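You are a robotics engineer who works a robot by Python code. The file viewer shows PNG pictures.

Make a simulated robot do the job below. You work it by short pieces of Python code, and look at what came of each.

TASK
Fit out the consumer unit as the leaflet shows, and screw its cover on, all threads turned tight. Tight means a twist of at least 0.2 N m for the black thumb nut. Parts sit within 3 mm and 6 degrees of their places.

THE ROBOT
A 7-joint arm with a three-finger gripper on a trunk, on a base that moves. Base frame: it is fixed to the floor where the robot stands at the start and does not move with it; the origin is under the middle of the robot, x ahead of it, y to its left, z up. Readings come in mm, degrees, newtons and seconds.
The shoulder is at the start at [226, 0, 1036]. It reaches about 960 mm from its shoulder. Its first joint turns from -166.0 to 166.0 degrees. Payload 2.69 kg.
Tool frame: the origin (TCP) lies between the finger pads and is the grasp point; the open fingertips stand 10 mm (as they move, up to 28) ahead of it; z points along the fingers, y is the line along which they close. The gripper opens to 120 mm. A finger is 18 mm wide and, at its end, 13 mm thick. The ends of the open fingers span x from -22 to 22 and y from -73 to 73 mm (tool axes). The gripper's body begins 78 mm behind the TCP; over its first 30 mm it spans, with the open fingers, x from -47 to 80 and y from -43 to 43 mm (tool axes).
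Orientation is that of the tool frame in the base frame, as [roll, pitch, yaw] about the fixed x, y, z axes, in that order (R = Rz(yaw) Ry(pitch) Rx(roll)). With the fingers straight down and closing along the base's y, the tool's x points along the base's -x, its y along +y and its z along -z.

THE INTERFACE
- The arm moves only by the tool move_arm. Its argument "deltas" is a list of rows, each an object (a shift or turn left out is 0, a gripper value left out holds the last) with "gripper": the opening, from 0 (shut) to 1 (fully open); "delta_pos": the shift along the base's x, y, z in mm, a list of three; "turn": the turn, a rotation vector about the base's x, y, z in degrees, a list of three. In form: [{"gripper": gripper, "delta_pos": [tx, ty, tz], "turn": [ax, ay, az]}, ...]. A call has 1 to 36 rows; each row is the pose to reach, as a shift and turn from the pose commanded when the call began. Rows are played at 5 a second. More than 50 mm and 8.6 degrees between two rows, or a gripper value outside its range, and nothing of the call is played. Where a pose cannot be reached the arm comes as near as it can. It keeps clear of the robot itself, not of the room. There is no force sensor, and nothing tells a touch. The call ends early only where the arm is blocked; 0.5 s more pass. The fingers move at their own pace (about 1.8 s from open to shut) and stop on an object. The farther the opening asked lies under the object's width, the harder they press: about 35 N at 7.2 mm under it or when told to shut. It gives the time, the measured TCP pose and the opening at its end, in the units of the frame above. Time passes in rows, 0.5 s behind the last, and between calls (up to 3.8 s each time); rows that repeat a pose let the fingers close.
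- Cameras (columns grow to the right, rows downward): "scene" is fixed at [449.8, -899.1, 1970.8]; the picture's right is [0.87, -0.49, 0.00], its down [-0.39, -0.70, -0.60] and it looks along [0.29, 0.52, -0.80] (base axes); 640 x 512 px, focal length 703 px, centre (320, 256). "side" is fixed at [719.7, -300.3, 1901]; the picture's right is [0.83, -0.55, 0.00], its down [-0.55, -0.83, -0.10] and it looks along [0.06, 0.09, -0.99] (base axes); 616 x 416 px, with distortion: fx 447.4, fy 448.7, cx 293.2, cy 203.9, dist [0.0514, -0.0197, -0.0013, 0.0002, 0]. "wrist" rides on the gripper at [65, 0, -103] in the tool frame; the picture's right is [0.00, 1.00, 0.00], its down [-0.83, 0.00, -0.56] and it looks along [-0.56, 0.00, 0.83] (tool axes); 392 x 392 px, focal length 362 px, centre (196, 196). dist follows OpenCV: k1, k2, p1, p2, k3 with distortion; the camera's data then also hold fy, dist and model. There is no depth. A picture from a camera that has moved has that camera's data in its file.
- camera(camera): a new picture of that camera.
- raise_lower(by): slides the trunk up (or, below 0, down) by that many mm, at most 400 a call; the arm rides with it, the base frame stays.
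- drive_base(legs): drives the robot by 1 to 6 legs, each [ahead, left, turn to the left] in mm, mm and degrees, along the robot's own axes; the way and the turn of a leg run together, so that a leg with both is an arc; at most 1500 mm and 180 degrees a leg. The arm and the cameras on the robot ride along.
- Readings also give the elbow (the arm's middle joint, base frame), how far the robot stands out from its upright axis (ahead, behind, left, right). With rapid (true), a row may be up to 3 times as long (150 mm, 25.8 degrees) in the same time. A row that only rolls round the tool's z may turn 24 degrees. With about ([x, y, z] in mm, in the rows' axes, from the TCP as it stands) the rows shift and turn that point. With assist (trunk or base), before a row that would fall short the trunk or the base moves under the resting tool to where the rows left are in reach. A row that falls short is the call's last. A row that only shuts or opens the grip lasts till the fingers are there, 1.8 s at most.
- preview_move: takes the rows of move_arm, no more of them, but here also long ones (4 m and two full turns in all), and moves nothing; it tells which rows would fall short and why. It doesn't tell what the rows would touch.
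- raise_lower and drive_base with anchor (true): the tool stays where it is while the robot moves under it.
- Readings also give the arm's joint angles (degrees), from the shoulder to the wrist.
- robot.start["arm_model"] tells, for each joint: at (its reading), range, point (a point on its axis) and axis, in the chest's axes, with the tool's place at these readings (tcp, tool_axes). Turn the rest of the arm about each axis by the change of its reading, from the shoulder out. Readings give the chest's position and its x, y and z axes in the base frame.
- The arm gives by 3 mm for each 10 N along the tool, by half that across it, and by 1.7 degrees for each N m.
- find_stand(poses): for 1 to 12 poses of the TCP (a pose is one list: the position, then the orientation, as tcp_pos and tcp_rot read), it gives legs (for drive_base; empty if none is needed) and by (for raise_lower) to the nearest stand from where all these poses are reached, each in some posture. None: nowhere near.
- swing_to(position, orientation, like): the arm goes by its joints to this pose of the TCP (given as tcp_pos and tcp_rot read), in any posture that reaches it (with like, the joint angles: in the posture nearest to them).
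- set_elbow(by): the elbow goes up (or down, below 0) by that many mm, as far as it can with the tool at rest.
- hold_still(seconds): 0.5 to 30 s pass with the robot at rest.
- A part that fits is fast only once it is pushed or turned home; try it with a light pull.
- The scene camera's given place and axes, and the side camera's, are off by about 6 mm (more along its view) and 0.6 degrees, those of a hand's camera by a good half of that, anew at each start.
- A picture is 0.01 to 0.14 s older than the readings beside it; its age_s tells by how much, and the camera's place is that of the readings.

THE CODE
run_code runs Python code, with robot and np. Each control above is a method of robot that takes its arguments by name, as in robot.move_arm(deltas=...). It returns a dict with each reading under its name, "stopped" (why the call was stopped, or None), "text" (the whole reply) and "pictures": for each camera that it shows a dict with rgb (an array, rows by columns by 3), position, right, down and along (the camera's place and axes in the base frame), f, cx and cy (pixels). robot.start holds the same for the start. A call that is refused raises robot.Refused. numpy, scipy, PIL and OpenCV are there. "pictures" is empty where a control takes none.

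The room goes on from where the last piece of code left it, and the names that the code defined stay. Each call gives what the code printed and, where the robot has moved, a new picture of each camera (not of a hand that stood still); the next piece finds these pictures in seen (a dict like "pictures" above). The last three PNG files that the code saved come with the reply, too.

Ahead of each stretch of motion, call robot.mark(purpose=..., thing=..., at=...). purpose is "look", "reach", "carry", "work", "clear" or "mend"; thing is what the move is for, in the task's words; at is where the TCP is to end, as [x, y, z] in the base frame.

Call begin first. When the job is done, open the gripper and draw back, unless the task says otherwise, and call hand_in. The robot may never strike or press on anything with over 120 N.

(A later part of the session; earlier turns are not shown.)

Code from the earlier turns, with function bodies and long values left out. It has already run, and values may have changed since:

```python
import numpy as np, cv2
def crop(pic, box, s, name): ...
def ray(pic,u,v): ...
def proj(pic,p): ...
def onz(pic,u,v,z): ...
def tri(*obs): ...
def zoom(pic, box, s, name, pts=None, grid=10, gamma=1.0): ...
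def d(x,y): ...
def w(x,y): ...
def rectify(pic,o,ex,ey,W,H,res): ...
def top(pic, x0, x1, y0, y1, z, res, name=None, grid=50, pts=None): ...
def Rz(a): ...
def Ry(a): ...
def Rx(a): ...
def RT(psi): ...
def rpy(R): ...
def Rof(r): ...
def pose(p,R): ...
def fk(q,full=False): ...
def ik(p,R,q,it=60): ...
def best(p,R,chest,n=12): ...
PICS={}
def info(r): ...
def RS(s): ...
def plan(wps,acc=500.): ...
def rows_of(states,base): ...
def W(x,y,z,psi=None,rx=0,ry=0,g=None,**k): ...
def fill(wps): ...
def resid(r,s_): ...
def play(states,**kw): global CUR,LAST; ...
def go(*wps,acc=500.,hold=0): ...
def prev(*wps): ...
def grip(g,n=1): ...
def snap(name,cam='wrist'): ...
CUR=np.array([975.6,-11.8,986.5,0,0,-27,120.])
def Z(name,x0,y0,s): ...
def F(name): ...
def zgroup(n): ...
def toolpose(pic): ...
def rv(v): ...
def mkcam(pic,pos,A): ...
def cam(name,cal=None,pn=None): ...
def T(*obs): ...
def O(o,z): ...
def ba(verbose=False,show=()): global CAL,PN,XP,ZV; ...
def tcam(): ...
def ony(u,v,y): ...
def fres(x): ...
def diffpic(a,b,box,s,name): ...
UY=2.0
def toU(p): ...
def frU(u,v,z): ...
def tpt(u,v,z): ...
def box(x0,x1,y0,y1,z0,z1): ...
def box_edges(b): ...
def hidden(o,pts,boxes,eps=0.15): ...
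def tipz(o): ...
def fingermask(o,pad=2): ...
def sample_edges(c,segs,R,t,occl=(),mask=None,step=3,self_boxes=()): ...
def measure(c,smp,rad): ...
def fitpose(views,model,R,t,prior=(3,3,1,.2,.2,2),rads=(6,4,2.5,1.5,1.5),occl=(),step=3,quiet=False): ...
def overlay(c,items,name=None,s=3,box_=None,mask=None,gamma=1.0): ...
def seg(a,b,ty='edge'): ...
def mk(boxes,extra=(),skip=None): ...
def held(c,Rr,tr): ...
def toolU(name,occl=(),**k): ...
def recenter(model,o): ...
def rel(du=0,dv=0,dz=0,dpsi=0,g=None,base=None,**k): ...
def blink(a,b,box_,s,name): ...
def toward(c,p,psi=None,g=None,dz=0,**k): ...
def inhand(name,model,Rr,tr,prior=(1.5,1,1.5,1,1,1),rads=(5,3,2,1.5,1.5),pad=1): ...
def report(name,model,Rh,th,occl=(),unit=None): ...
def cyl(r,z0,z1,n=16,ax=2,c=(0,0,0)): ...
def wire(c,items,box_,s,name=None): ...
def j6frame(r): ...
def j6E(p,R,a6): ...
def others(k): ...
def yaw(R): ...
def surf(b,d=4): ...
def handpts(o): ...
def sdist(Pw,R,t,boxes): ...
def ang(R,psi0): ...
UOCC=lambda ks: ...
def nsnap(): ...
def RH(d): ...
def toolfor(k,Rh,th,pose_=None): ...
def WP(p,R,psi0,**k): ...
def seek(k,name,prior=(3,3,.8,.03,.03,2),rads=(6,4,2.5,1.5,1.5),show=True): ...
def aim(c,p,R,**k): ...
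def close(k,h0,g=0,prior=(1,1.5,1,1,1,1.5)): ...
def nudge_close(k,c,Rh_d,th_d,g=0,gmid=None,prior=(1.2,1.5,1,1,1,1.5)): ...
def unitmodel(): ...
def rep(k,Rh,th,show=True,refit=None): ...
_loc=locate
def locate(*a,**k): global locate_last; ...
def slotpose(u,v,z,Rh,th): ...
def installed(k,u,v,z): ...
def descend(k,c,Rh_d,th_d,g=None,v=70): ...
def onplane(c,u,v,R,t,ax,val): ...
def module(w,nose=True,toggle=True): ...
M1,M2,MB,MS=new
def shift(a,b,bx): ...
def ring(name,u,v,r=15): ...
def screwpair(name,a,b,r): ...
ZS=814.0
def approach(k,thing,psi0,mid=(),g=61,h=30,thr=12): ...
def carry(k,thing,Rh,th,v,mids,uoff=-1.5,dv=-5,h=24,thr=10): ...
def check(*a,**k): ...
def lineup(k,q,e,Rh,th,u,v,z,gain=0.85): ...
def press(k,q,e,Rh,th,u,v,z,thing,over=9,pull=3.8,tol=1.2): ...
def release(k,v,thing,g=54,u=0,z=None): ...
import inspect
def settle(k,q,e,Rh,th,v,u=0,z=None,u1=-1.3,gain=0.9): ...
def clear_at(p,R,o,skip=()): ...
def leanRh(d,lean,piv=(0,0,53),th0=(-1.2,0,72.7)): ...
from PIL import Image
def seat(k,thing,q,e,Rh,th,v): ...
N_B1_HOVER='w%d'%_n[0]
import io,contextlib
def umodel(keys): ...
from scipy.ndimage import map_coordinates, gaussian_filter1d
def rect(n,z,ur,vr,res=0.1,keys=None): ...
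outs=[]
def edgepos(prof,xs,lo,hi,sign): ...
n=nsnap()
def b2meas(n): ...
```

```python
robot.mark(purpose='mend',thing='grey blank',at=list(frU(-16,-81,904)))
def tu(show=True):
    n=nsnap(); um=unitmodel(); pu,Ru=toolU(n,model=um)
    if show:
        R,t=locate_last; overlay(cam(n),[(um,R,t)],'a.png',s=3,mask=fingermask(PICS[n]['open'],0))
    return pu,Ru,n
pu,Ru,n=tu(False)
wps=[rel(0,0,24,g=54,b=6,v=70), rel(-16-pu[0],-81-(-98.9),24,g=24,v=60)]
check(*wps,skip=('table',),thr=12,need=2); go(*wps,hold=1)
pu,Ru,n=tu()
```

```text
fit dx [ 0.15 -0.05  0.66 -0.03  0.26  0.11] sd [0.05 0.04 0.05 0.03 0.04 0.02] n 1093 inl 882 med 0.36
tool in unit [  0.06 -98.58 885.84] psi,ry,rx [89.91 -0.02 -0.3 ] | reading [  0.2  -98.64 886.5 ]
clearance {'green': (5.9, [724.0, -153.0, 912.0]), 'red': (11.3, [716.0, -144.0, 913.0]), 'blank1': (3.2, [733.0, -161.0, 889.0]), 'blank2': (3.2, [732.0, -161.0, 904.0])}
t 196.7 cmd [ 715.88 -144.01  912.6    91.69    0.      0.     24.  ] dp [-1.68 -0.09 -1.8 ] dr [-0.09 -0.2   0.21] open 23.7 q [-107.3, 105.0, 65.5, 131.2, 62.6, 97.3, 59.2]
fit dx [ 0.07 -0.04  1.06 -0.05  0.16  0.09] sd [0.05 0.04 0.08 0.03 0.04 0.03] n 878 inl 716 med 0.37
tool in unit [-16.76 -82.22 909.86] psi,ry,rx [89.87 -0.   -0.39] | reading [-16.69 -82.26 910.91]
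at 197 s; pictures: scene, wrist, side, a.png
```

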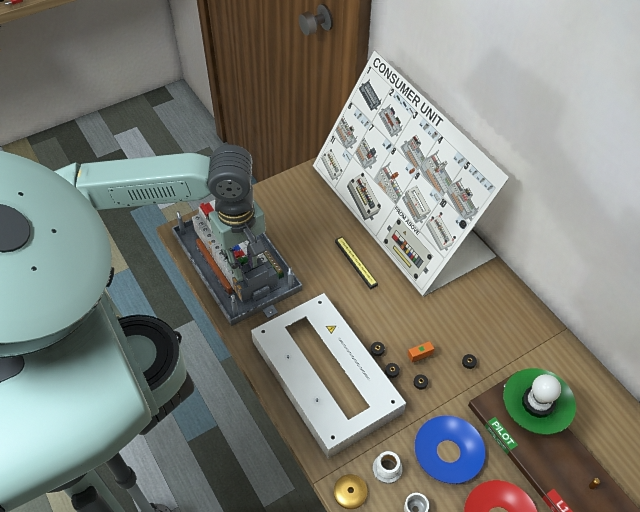

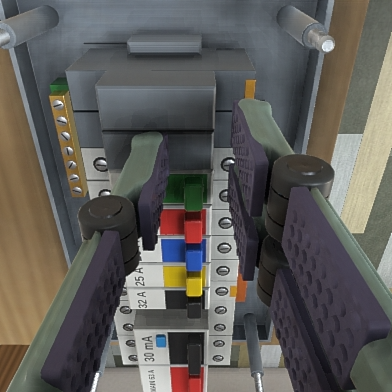

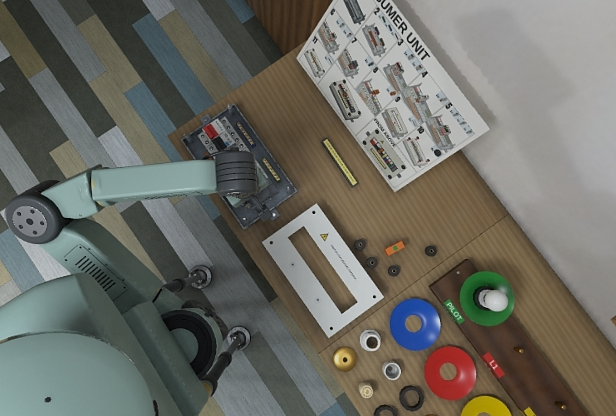

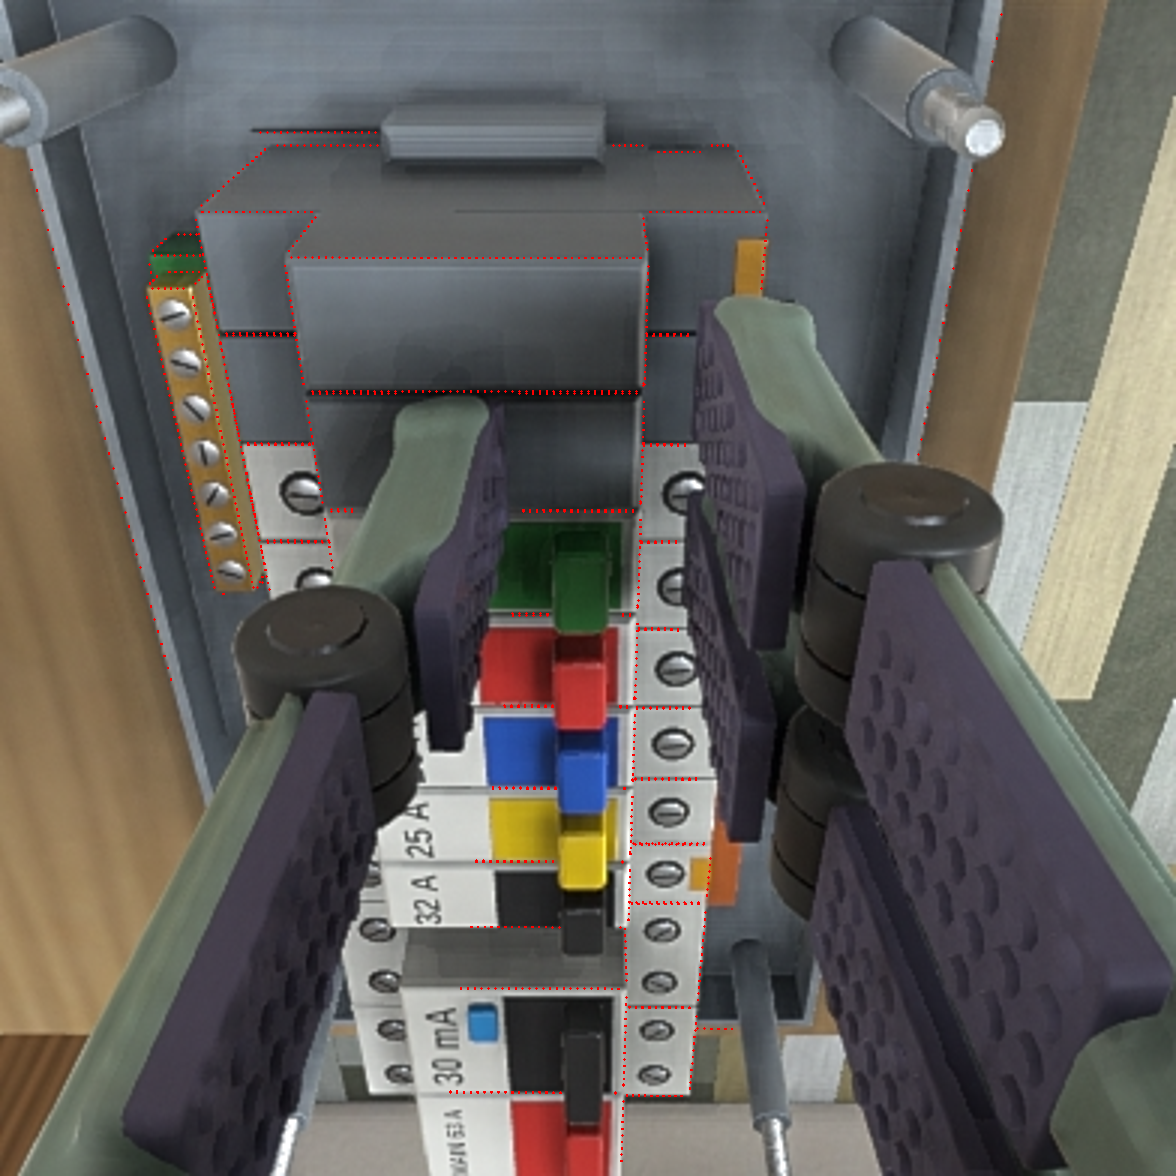

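```python
B0=CUR.copy(); P0=pu.copy()
go(rel(0,1.4,-4,v=25,b=1), rel(0,1.4,-8.6,v=15,b=0.3), rel(3.2,1.4,-8.6,v=10))
pu,Ru,n=tu()
```

```text
t 197.8 cmd [ 719.03 -142.5   904.     91.69    0.      0.     24.  ] dp [-1.23 -0.    2.8 ] dr [-0.08 -0.7   0.01] open 24.2 q [-107.1, 104.5, 66.3, 131.2, 63.6, 96.7, 59.3]
fit dx [-0.28  0.4   0.81 -0.    0.11  0.  ] sd [0.05 0.04 0.08 0.03 0.03 0.03] n 863 inl 684 med 0.33
tool in unit [-12.89 -81.27 905.66] psi,ry,rx [89.86  0.12 -0.83] | reading [-13.16 -80.86 906.48]
at 198 s; pictures: scene, wrist, side, a.png
```

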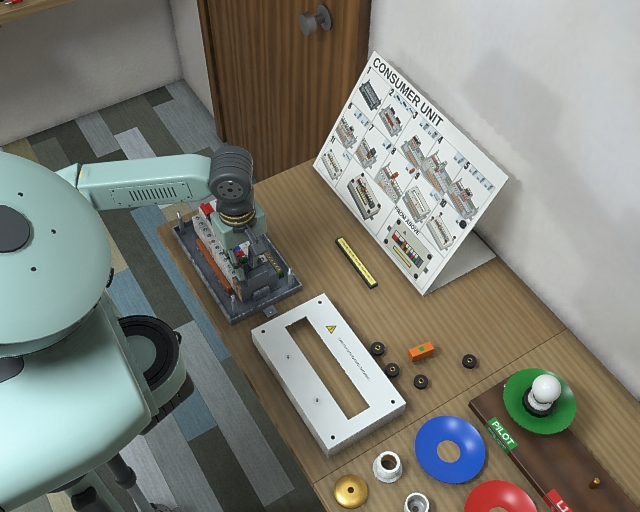

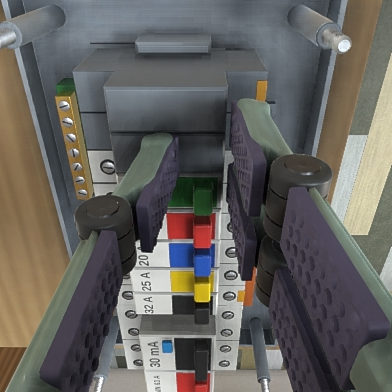

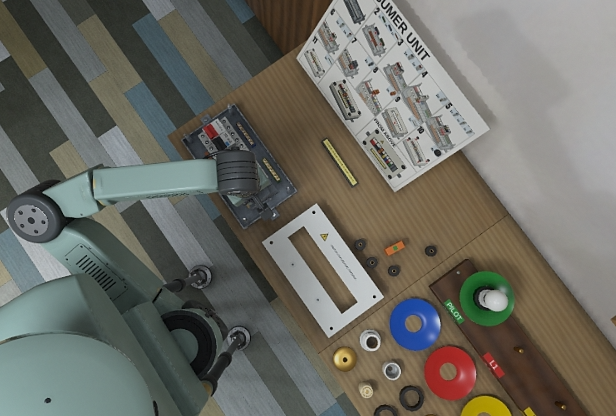

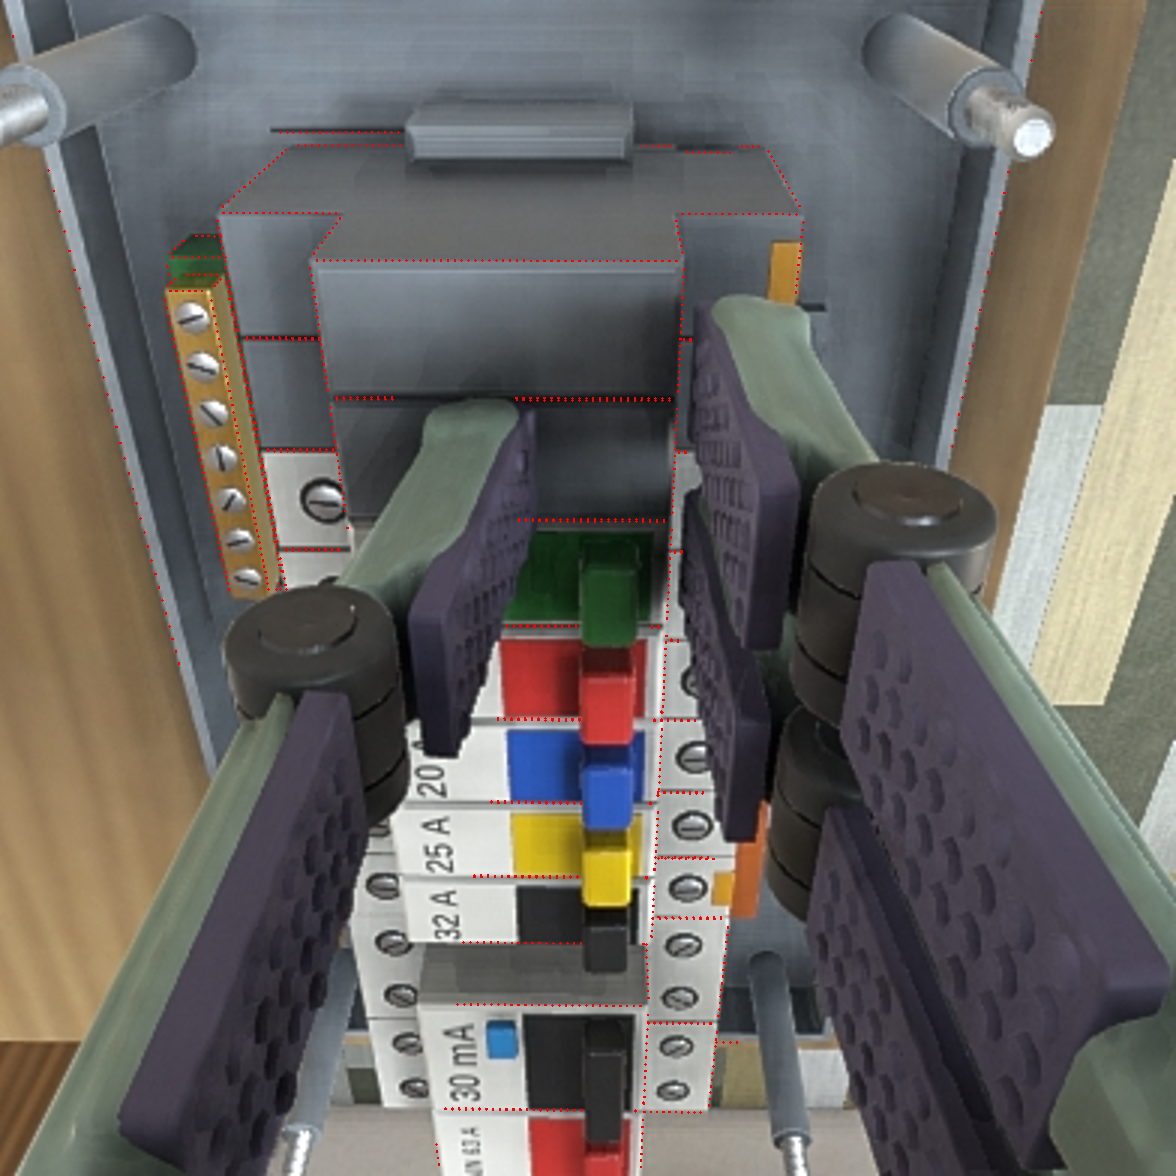

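```python
go(rel(-7.0,0.2,1.0,v=12))
pu,Ru,n=tu()
```

```text
t 198.7 cmd [ 712.02 -142.54  905.     91.69    0.      0.     24.  ] dp [1.68 0.04 2.7 ] dr [ 0.02 -0.8   0.01] open 24.2 q [-108.0, 104.3, 65.7, 131.9, 63.3, 96.9, 59.5]
fit dx [ 0.69  0.86  1.08  0.06  0.17 -0.04] sd [0.05 0.04 0.07 0.03 0.04 0.03] n 861 inl 734 med 0.28
tool in unit [-17.82 -81.19 906.34] psi,ry,rx [89.79  0.09 -0.95] | reading [-17.11 -80.35 907.42]
at 199 s; pictures: scene, wrist, side, a.png
```

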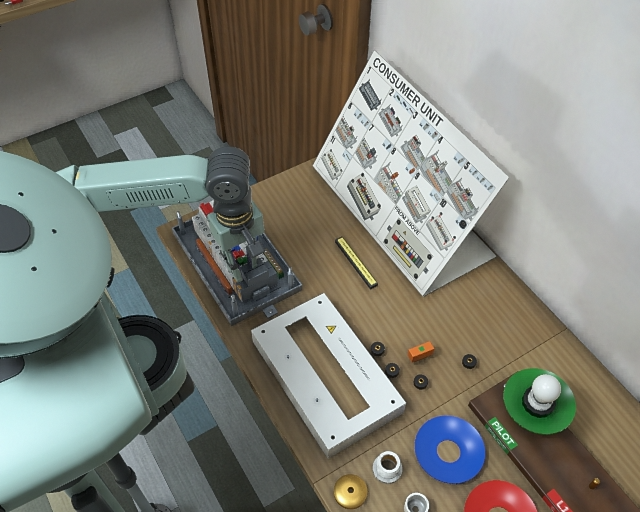

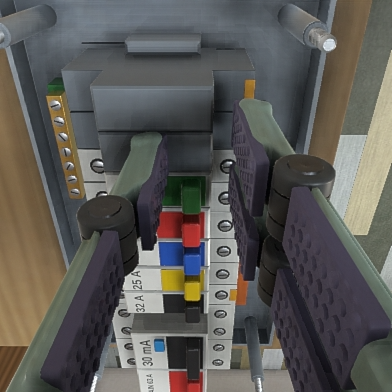

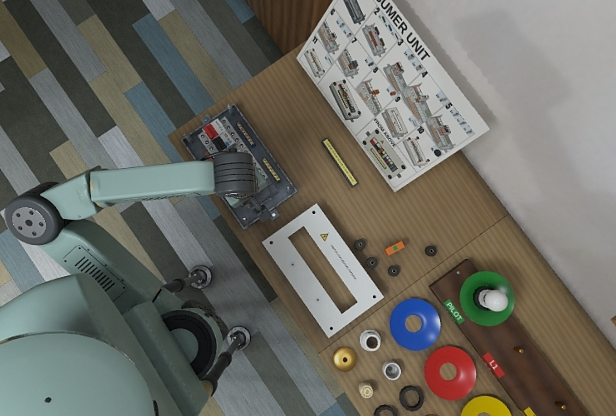

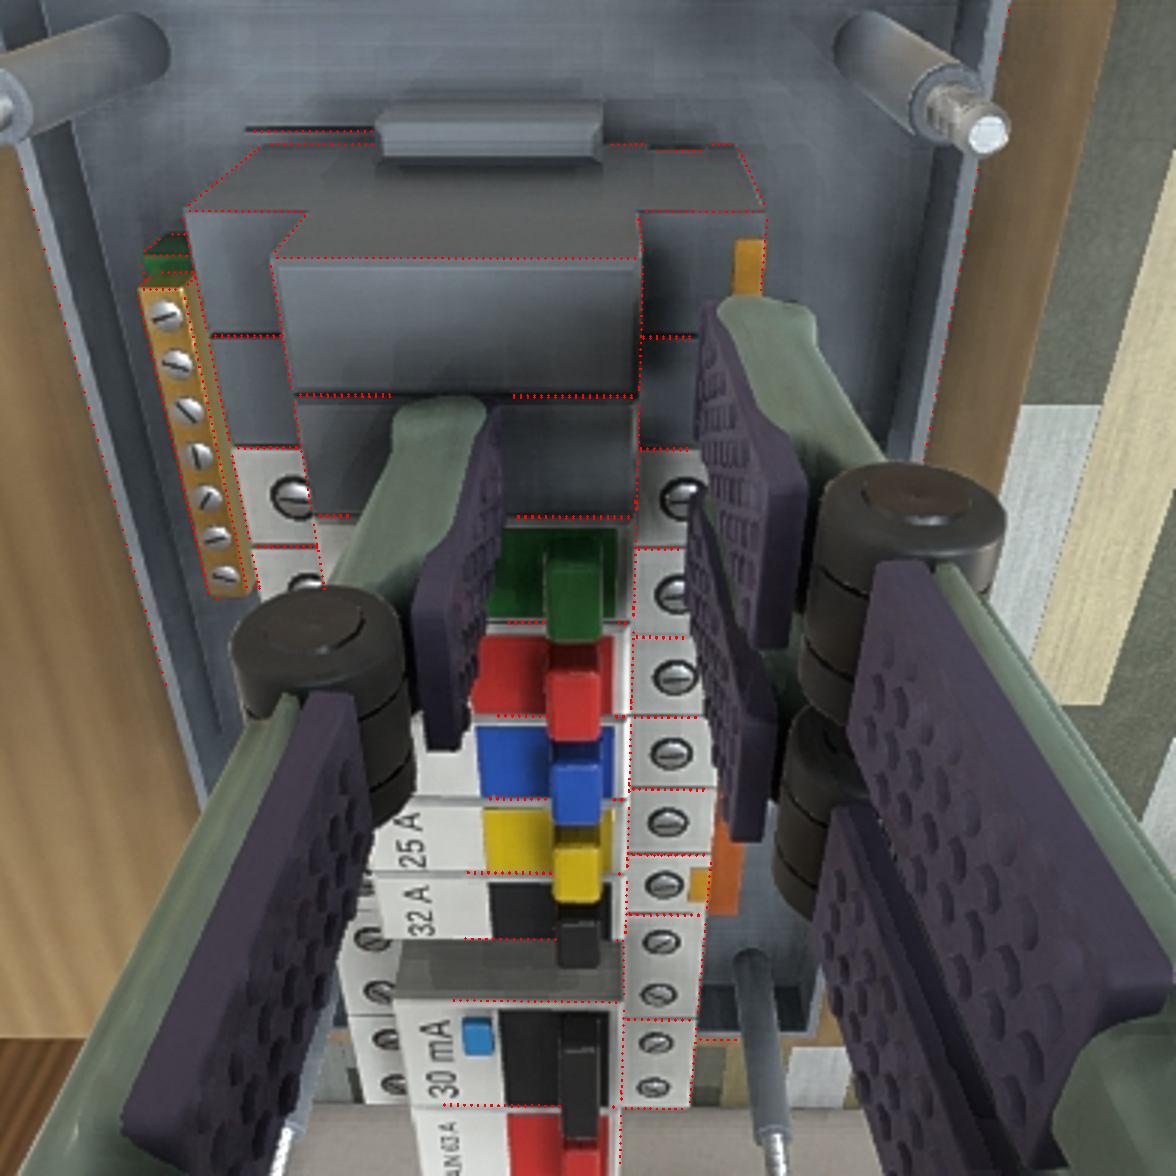

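```python
def atU(u,v,z,g=None,**k): return rel(u-P0[0],v-P0[1],z-P0[2],g=g,base=B0,**k)
def tiptest(v,thing,vprev):
    robot.mark(purpose='work',thing=thing,at=list(frU(-18,v,906)))
    go(atU(-15,vprev,910.5,v=50,b=3),atU(-14.5,v,910.5,v=70,b=3),atU(-14.5,v,901.8,v=30,b=1.0),atU(-19.3,v,901.8,v=15))
    pu,Ru,n=tu(); print('lag u %.1f z %.1f'%(pu[0]+19.3,pu[2]-901.8)); return n
n=tiptest(-98.8,'grey blank',-81)
```

```text
Traceback (most recent call last):
  File "code139", line 6, in <module>
    n=tiptest(-98.8,'grey blank',-81)
  File "code139", line 4, in tiptest
    go(atU(-15,vprev,910.5,v=50,b=3),atU(-14.5,v,910.5,v=70,b=3),atU(-14.5,v,901.8,v=30,b=1.0),atU(-19.3,v,901.8,v=15))
       ~~~^^^^^^^^^^^^^^^^^^^^^^^^^^
TypeError: atU() got multiple values for argument 'v'
at 199 s; pictures: none, as the robot has not moved
```

```python
def atU(u_,v_,z_,g=None,**k): return rel(u_-P0[0],v_-P0[1],z_-P0[2],g=g,base=B0,**k)
def tiptest(v,thing,vprev):
    robot.mark(purpose='work',thing=thing,at=list(frU(-18,v,906)))
    go(atU(-15,vprev,910.5,v=50,b=2),atU(-14.5,v,910.5,v=70,b=2),atU(-14.5,v,901.8,v=30,b=1.0),atU(-19.3,v,901.8,v=15))
    pu,Ru,n=tu(); print('lag u %.1f z %.1f'%(pu[0]+19.3,pu[2]-901.8)); return n
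n=tiptest(-98.8,'grey blank',-81)
```

```text
t 200.3 cmd [ 713.92 -160.66  904.54   91.69    0.      0.     24.  ] dp [1.58 2.26 3.06] dr [ 0.03 -1.    0.21] open 24.4 q [-106.6, 105.0, 65.1, 133.3, 62.5, 96.0, 56.4]
fit dx [-0.33  0.21  2.26 -0.15  0.19 -0.05] sd [0.06 0.04 0.08 0.03 0.04 0.03] n 832 inl 692 med 0.31
tool in unit [-16.28 -96.86 905.79] psi,ry,rx [90.05 -0.18 -1.21] | reading [-16.61 -96.65 908.05]
lag u 3.0 z 4.0
at 200 s; pictures: scene, wrist, side, a.png
```

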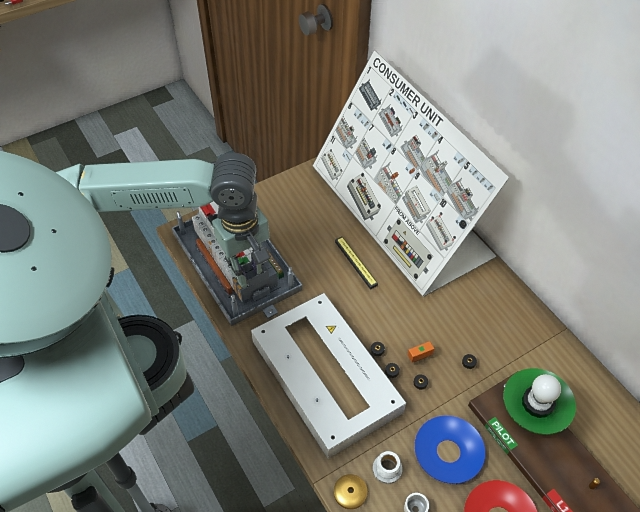

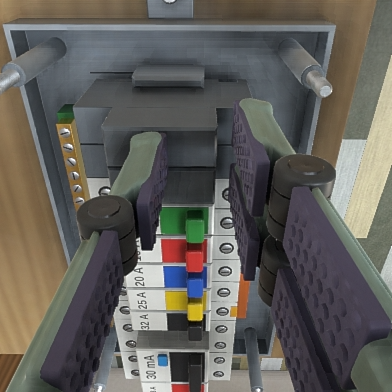

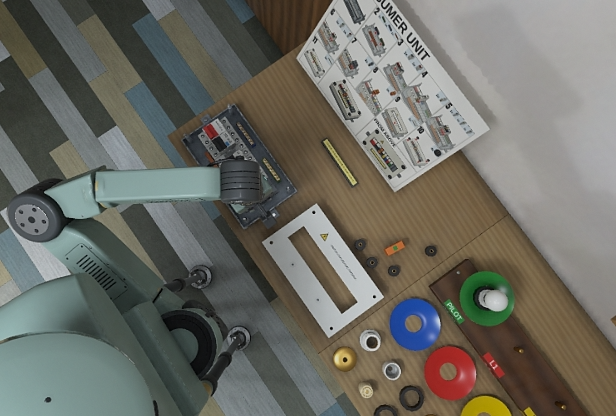

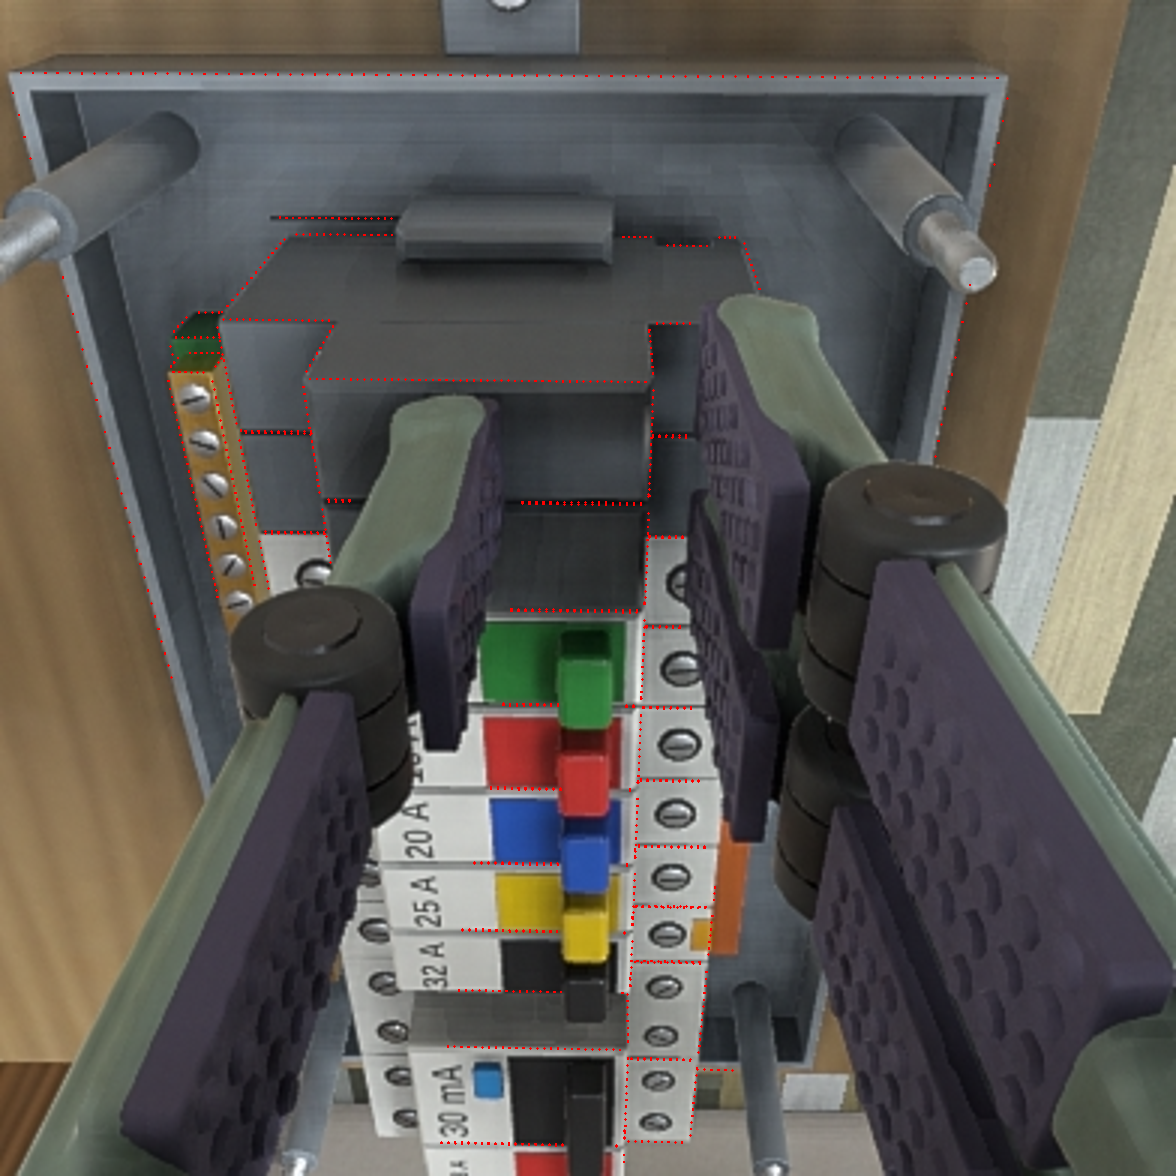

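```python
robot.mark(purpose='work',thing='grey blank',at=list(frU(-18,-102,906)))
go(atU(-15.5,-98.8,909,v=50,b=1.5),atU(-15,-103.5,909,v=50,b=1.5),atU(-15.5,-103.5,897.5,v=30),atU(-16,-103.5,902,v=25,b=1),atU(-19.5,-103.5,902,v=15))
pu,Ru,n=tu(); print('lag u %.1f z %.1f'%(pu[0]+19.5,pu[2]-902))
```

```text
t 201.8 cmd [ 713.88 -165.36  904.74   91.69    0.      0.     24.  ] dp [0.22 3.16 2.86] dr [ 0.03 -1.    0.31] open 24.4 q [-106.2, 105.2, 64.9, 133.7, 62.2, 95.9, 55.5]
fit dx [-0.73 -0.05  1.72 -0.04  0.2  -0.05] sd [0.06 0.05 0.08 0.03 0.04 0.03] n 795 inl 649 med 0.32
tool in unit [ -16.55 -101.05  905.83] psi,ry,rx [90.14 -0.07 -1.17] | reading [ -17.29 -101.08  907.55]
lag u 3.0 z 3.8
at 202 s; pictures: scene, wrist, side, a.png
```

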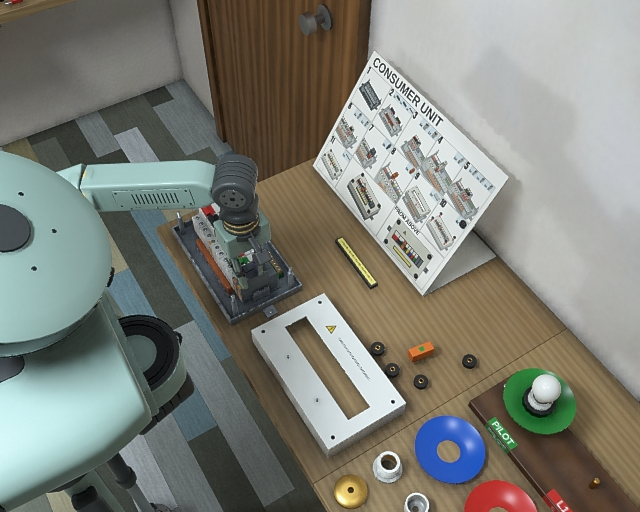

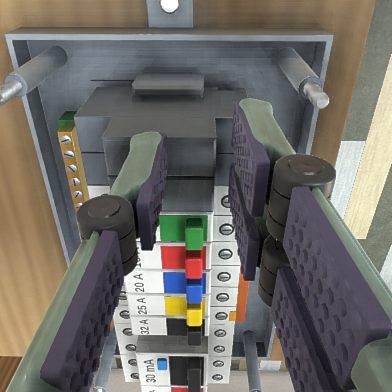

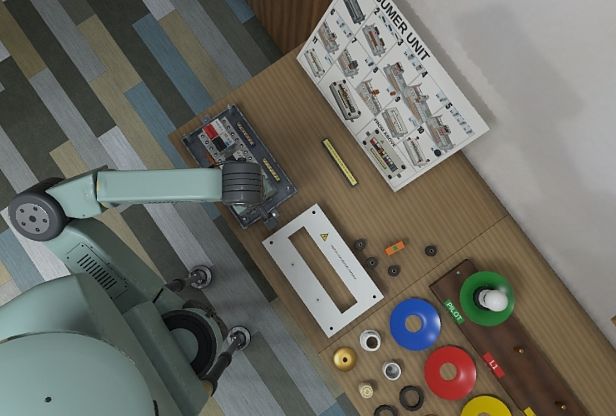

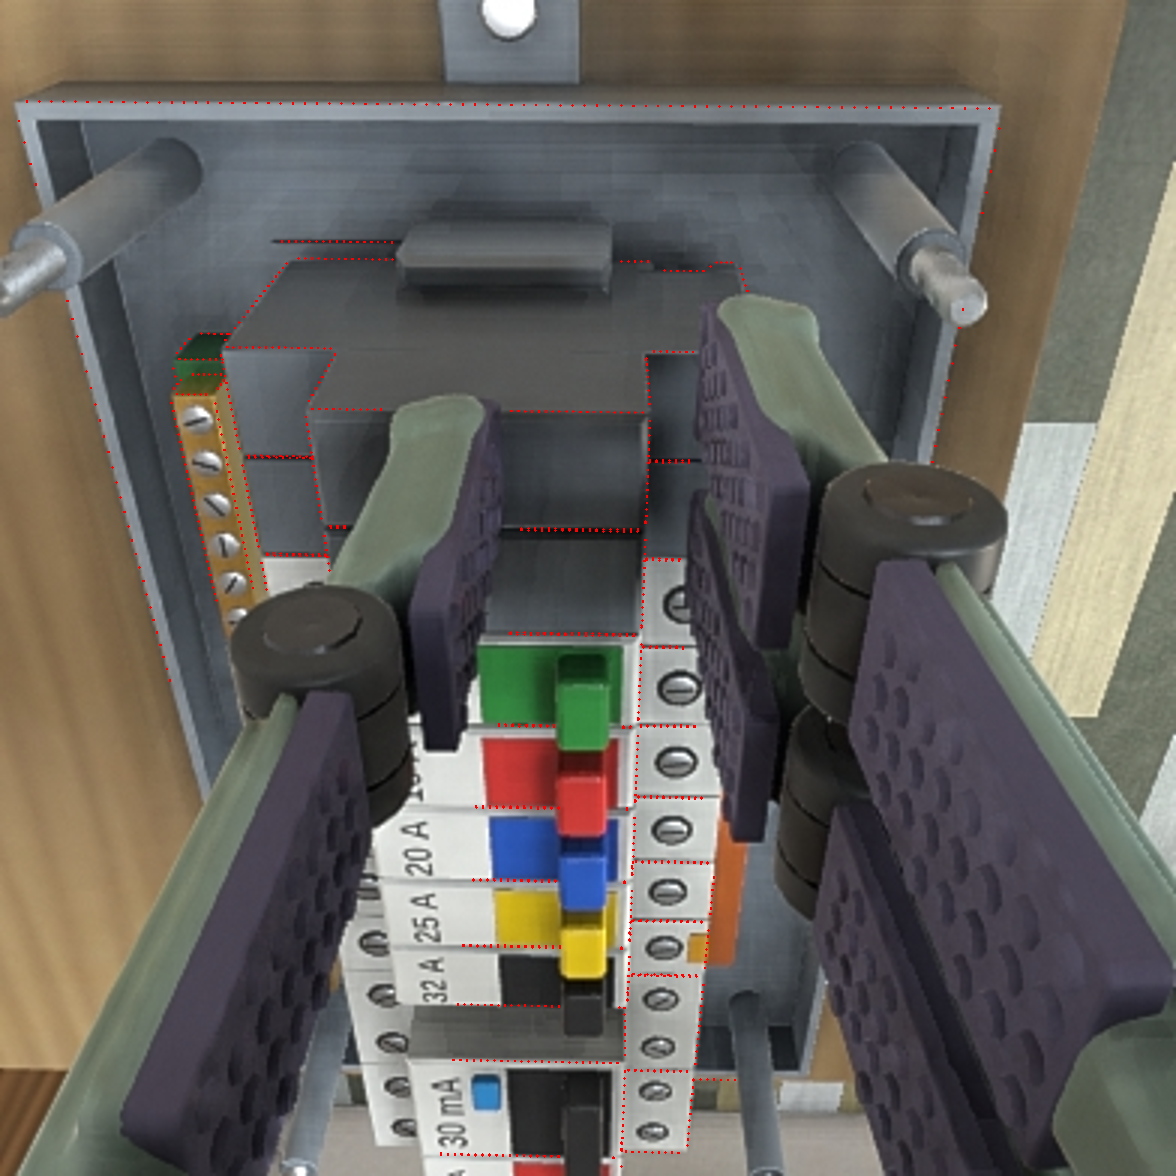

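```python
def where(pt,maxn=200):
    out=[]
    for k,P in PICS.items():
        if not k.startswith('w') or 'open' not in P: continue
        c=cam(k); d_=np.array(pt)-c['position']
        if d_@c['along']<30: continue
        px=proj(c,np.array([pt],float))[0]
        if 10<px[0]<382 and 10<px[1]<382: out.append((k,px.round(0).tolist(),round(np.linalg.norm(d_))))
    return out
print(cam('w68').keys())
print(where([931,-432,825]))
```

```text
dict_keys(['f', 'cx', 'cy', 'rgb', 'position', 'right', 'down', 'along', 'p', 'R'])
[('w68', [241.0, 33.0], 185), ('w69', [250.0, 45.0], 154), ('w70', [251.0, 48.0], 154)]
at 202 s; pictures: none, as the robot has not moved
```

```python
def crop(n,x0,y0,x1,y1,s):
    return np.array(Image.fromarray(PICS[n]['rgb']).crop((x0,y0,x1,y1)).resize(((x1-x0)*s,(y1-y0)*s),Image.BICUBIC))
a=np.concatenate([crop('w68',170,0,330,80,6),crop('w70',170,0,330,80,6)],0); Image.fromarray(a).save('a.png')
Image.fromarray(np.concatenate([crop('S0',400,335,440,370,20),crop('D0',375,230,415,265,20)],1)).save('b.png')
Image.fromarray(crop(N_B1_HOVER,0,60,80,200,6)).save('c.png')
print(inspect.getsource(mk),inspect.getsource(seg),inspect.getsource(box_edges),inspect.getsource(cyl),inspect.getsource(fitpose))
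```

```text
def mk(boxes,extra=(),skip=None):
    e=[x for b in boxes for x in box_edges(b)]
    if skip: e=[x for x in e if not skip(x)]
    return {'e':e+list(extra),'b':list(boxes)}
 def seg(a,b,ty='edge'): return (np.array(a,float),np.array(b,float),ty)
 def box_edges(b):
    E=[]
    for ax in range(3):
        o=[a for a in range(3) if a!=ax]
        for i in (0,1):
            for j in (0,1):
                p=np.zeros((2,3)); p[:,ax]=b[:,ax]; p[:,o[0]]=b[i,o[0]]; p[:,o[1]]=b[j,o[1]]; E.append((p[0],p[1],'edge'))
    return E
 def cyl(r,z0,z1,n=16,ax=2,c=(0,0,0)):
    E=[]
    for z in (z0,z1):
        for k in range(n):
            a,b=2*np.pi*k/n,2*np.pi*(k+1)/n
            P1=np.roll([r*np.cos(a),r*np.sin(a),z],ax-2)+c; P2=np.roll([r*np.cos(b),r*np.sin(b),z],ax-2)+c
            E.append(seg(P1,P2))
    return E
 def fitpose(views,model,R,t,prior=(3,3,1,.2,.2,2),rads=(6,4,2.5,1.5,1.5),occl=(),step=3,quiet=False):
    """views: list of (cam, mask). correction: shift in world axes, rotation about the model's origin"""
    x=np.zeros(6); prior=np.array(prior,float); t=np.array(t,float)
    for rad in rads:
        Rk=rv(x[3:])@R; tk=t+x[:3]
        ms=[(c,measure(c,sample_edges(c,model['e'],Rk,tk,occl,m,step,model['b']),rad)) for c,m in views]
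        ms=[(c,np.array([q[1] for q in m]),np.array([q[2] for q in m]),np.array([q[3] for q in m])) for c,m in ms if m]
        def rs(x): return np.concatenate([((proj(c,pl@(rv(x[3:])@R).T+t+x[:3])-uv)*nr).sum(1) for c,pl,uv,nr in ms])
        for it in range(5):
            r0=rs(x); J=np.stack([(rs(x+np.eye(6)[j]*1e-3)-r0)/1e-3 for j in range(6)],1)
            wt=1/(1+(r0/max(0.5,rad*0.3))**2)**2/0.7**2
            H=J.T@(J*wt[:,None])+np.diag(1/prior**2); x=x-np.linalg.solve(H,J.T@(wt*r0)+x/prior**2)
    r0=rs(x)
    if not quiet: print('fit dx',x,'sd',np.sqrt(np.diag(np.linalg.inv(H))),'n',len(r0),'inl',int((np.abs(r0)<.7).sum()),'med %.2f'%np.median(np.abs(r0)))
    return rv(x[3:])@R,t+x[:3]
at 202 s; pictures: a.png, b.png, c.png
```

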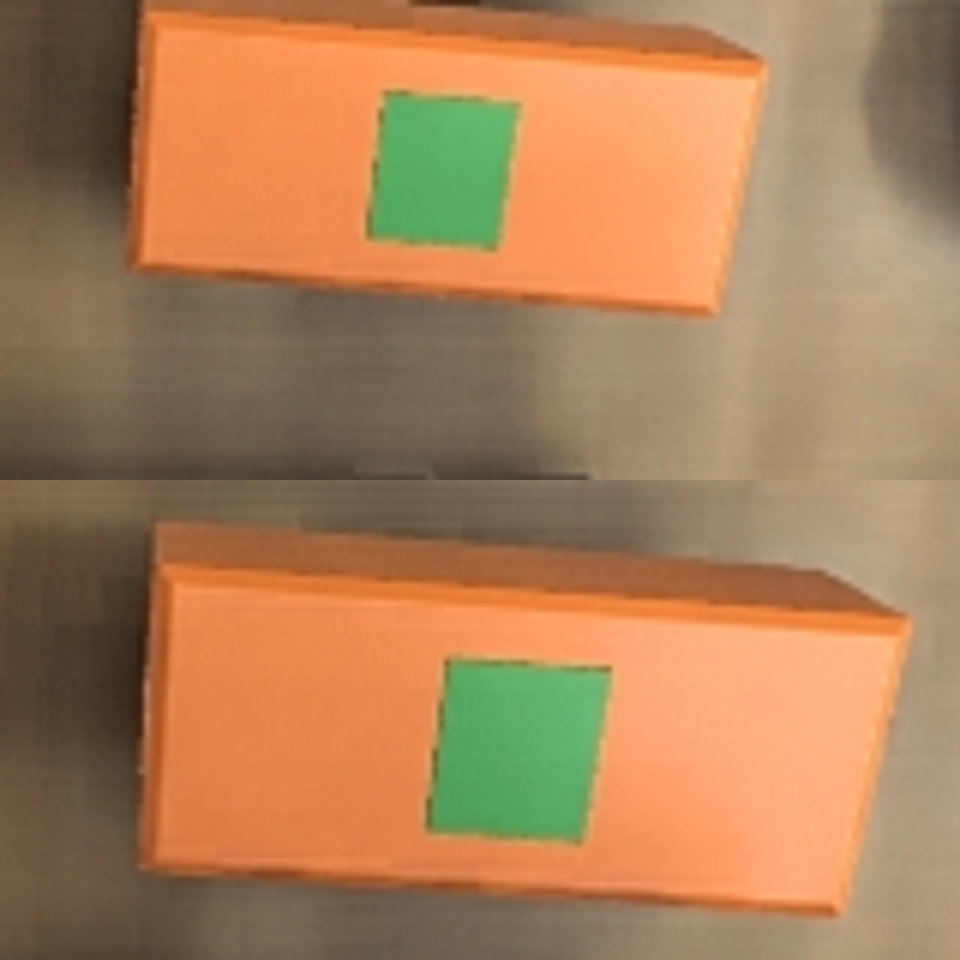

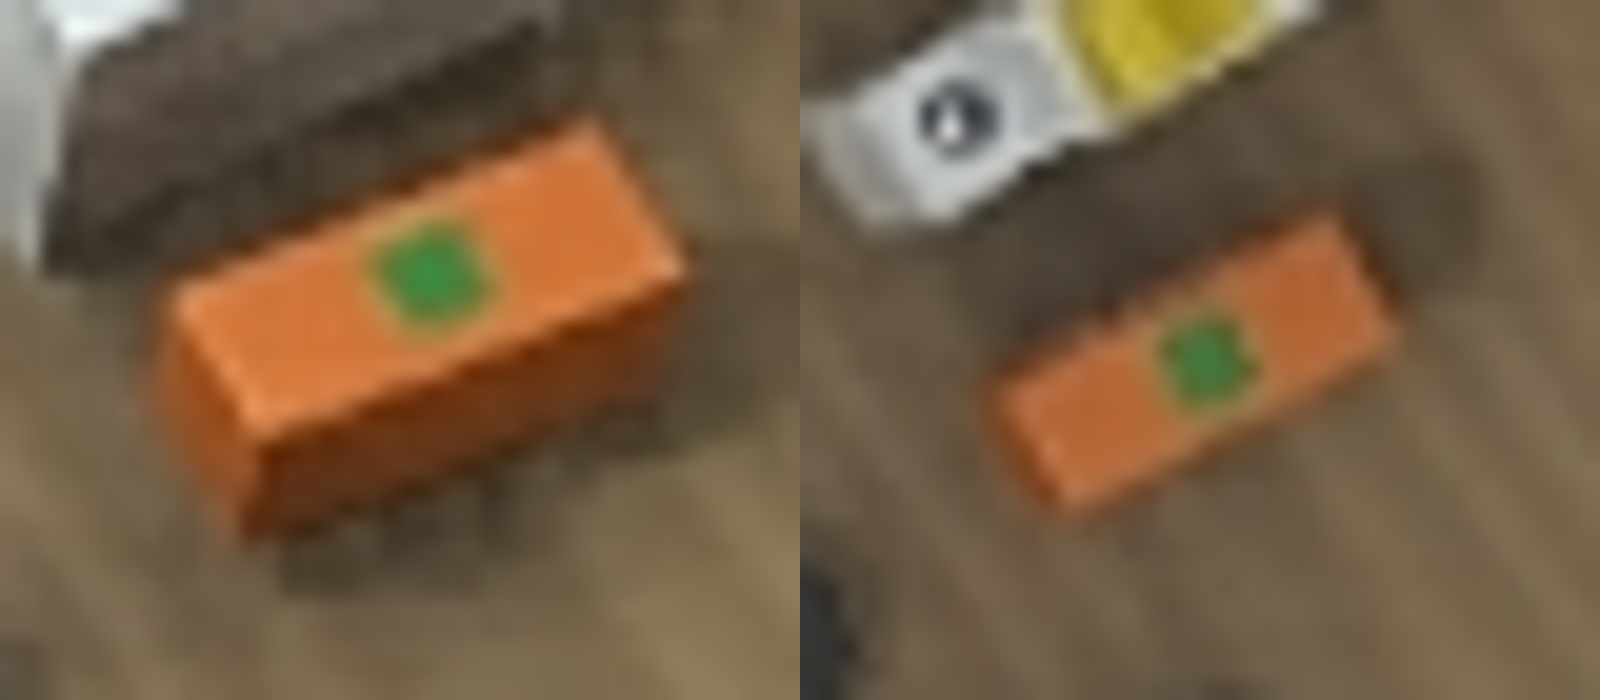

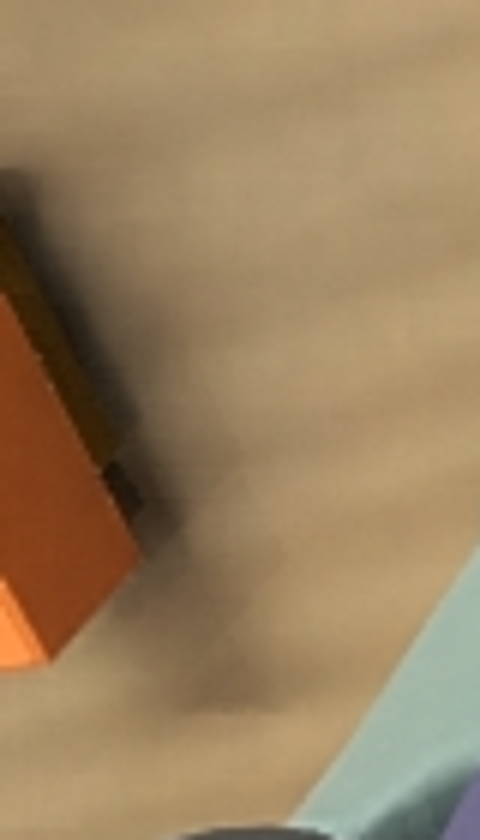

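```python
from scipy.optimize import least_squares
obs=[('w70',(+1,-1,1),(196.7,14.2)),('w70',(-1,-1,1),(321.7,22.2)),('w70',(-1,1,1),(310,72.8)),('w70',(1,1,1),(193.3,65)),('w70',(1,-1,0),(196,6.8)),('w70',(-1,-1,0),(307,14.8)),
('w68',(1,-1,1),(193.8,1.7)),('w68',(-1,-1,1),(298,9.5)),('w68',(-1,1,1),(289.3,53)),('w68',(1,1,1),(191.2,45.3)),
(N_B1_HOVER,(1,1,1),(8.5,170.8)),(N_B1_HOVER,(1,1,0),(23.8,153.8)),
('S0',(-1,1,1),(408.3,349.5)),('S0',(1,1,1),(429.5,340.8)),('S0',(1,-1,1),(434.7,348.6)),('S0',(-1,-1,1),(413,357.3)),('S0',(-1,-1,0),(412.2,362.3))]
def f(x):
    r=[]
    for n,(a,b,t),uv in obs:
        p=Rz(x[2])@np.array([a*x[3]/2,b*x[4]/2,0])+[x[0],x[1],x[5] if t else x[6]]
        r+=list((proj(cam(n),p[None])[0]-(np.array(uv)-0.5))*(1 if n[0]=='w' else 1.5))
    return np.array(r)
s=least_squares(f,[931,-432,-5,45,17.7,831,810]); print(s.x,np.abs(s.fun).round(1))
c=cam(N_B1_HOVER)
for uv in [(24.2,144.7),(20,137),(17.3,138),(2,96)]: print(uv,Rz(-s.x[2])@(onz(N_B1_HOVER,uv[0]-.5,uv[1]-.5,801)-[s.x[0],s.x[1],0]))
```

```text
[ 930.65 -435.32   -6.01   44.46   17.38  833.29  813.02] [0.1 0.5 0.5 0.1 0.3 0.6 0.4 0.2 0.4 0.2 0.4 0.2 2.  0.5 1.1 1.2 1.1 0.2 1.8 0.4 2.  2.1 1.4 2.  1.7 0.9 1.7 1.2 0.8 0.8 1.4 0.7 0.8 1.1]
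Traceback (most recent call last):
  File "code144", line 14, in <module>
    for uv in [(24.2,144.7),(20,137),(17.3,138),(2,96)]: print(uv,Rz(-s.x[2])@(onz(N_B1_HOVER,uv[0]-.5,uv[1]-.5,801)-[s.x[0],s.x[1],0]))
                                                                               ~~~^^^^^^^^^^^^^^^^^^^^^^^^^^^^^^^^^^
  File "code2", line 23, in onz
    o,d=ray(pic,u,v); return o+d*(z-o[2])/d[2]
        ~~~^^^^^^^^^
  File "code2", line 4, in ray
    f=pic['f']; fy=pic.get('fy',f)
      ~~~^^^^^
TypeError: string indices must be integers, not 'str'
at 202 s; pictures: none, as the robot has not moved
```

```python
for uv in [(24.2,144.7),(20,137),(17.3,138),(2,96)]: print(uv,Rz(-s.x[2])@(onz(c,uv[0]-.5,uv[1]-.5,801)-[s.x[0],s.x[1],0]))
def cartmodel(L=45,Wd=17.7,H=21,P=12):
    body=box(-L/2,L/2,-Wd/2,Wd/2,0,H); plug=box(-15,15,-5.2,5.2,-P,0)
    g=[seg((a,-5,H),(a,5,H)) for a in (-5,5)]+[seg((-5,a,H),(5,a,H)) for a in (-5,5)]
    return {'e':box_edges(body)+g,'b':[body,plug]}
MC=cartmodel()
R,t=Rz(-6),np.array([930.65,-435.3,812.6])
for n in ('w68','w69','w70'):
    R_,t_=fitpose([(cam(n),fingermask(PICS[n]['open']))],MC,R,t,prior=(2,2,3,.05,.05,2),rads=(4,2.5,1.5,1.5)); print(n,t_,yaw(R_),'yellow z in the same picture',fitpose([(cam(n),fingermask(PICS[n]['open']))],M1,Rz(-1.9),[951.5,-395.7,801],prior=(2,2,2,.05,.05,2),rads=(5,4,2.5,1.5),quiet=True)[1])
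overlay(cam('w70'),[(MC,R_,t_)],'a.png',s=4)
```

```text
(24.2, 144.7) [ 19.73   4.1  801.  ]
(20, 137) [ 14.47   3.99 801.  ]
(17.3, 138) [ 14.73   2.07 801.  ]
(2, 96) [-10.96   5.89 801.  ]
fit dx [ 0.38  0.13 -0.17 -0.   -0.   -0.04] sd [0.06 0.07 0.4  0.05 0.05 0.21] n 126 inl 122 med 0.16
w68 [ 931.03 -435.17  812.43] -6.0370586157551935 yellow z in the same picture [ 952.36 -395.45  800.01]
fit dx [-0.86 -0.17  0.22 -0.01 -0.   -0.03] sd [0.05 0.04 0.26 0.05 0.05 0.13] n 192 inl 169 med 0.19
w69 [ 929.79 -435.47  812.82] -6.029577114155432 yellow z in the same picture [ 950.95 -395.93  800.94]
fit dx [-0.23  0.37  0.25 -0.01 -0.   -0.17] sd [0.05 0.05 0.26 0.05 0.05 0.12] n 201 inl 183 med 0.19
w70 [ 930.42 -434.93  812.85] -6.16874986209916 yellow z in the same picture [ 952.69 -396.25  801.44]
at 202 s; pictures: a.png
```

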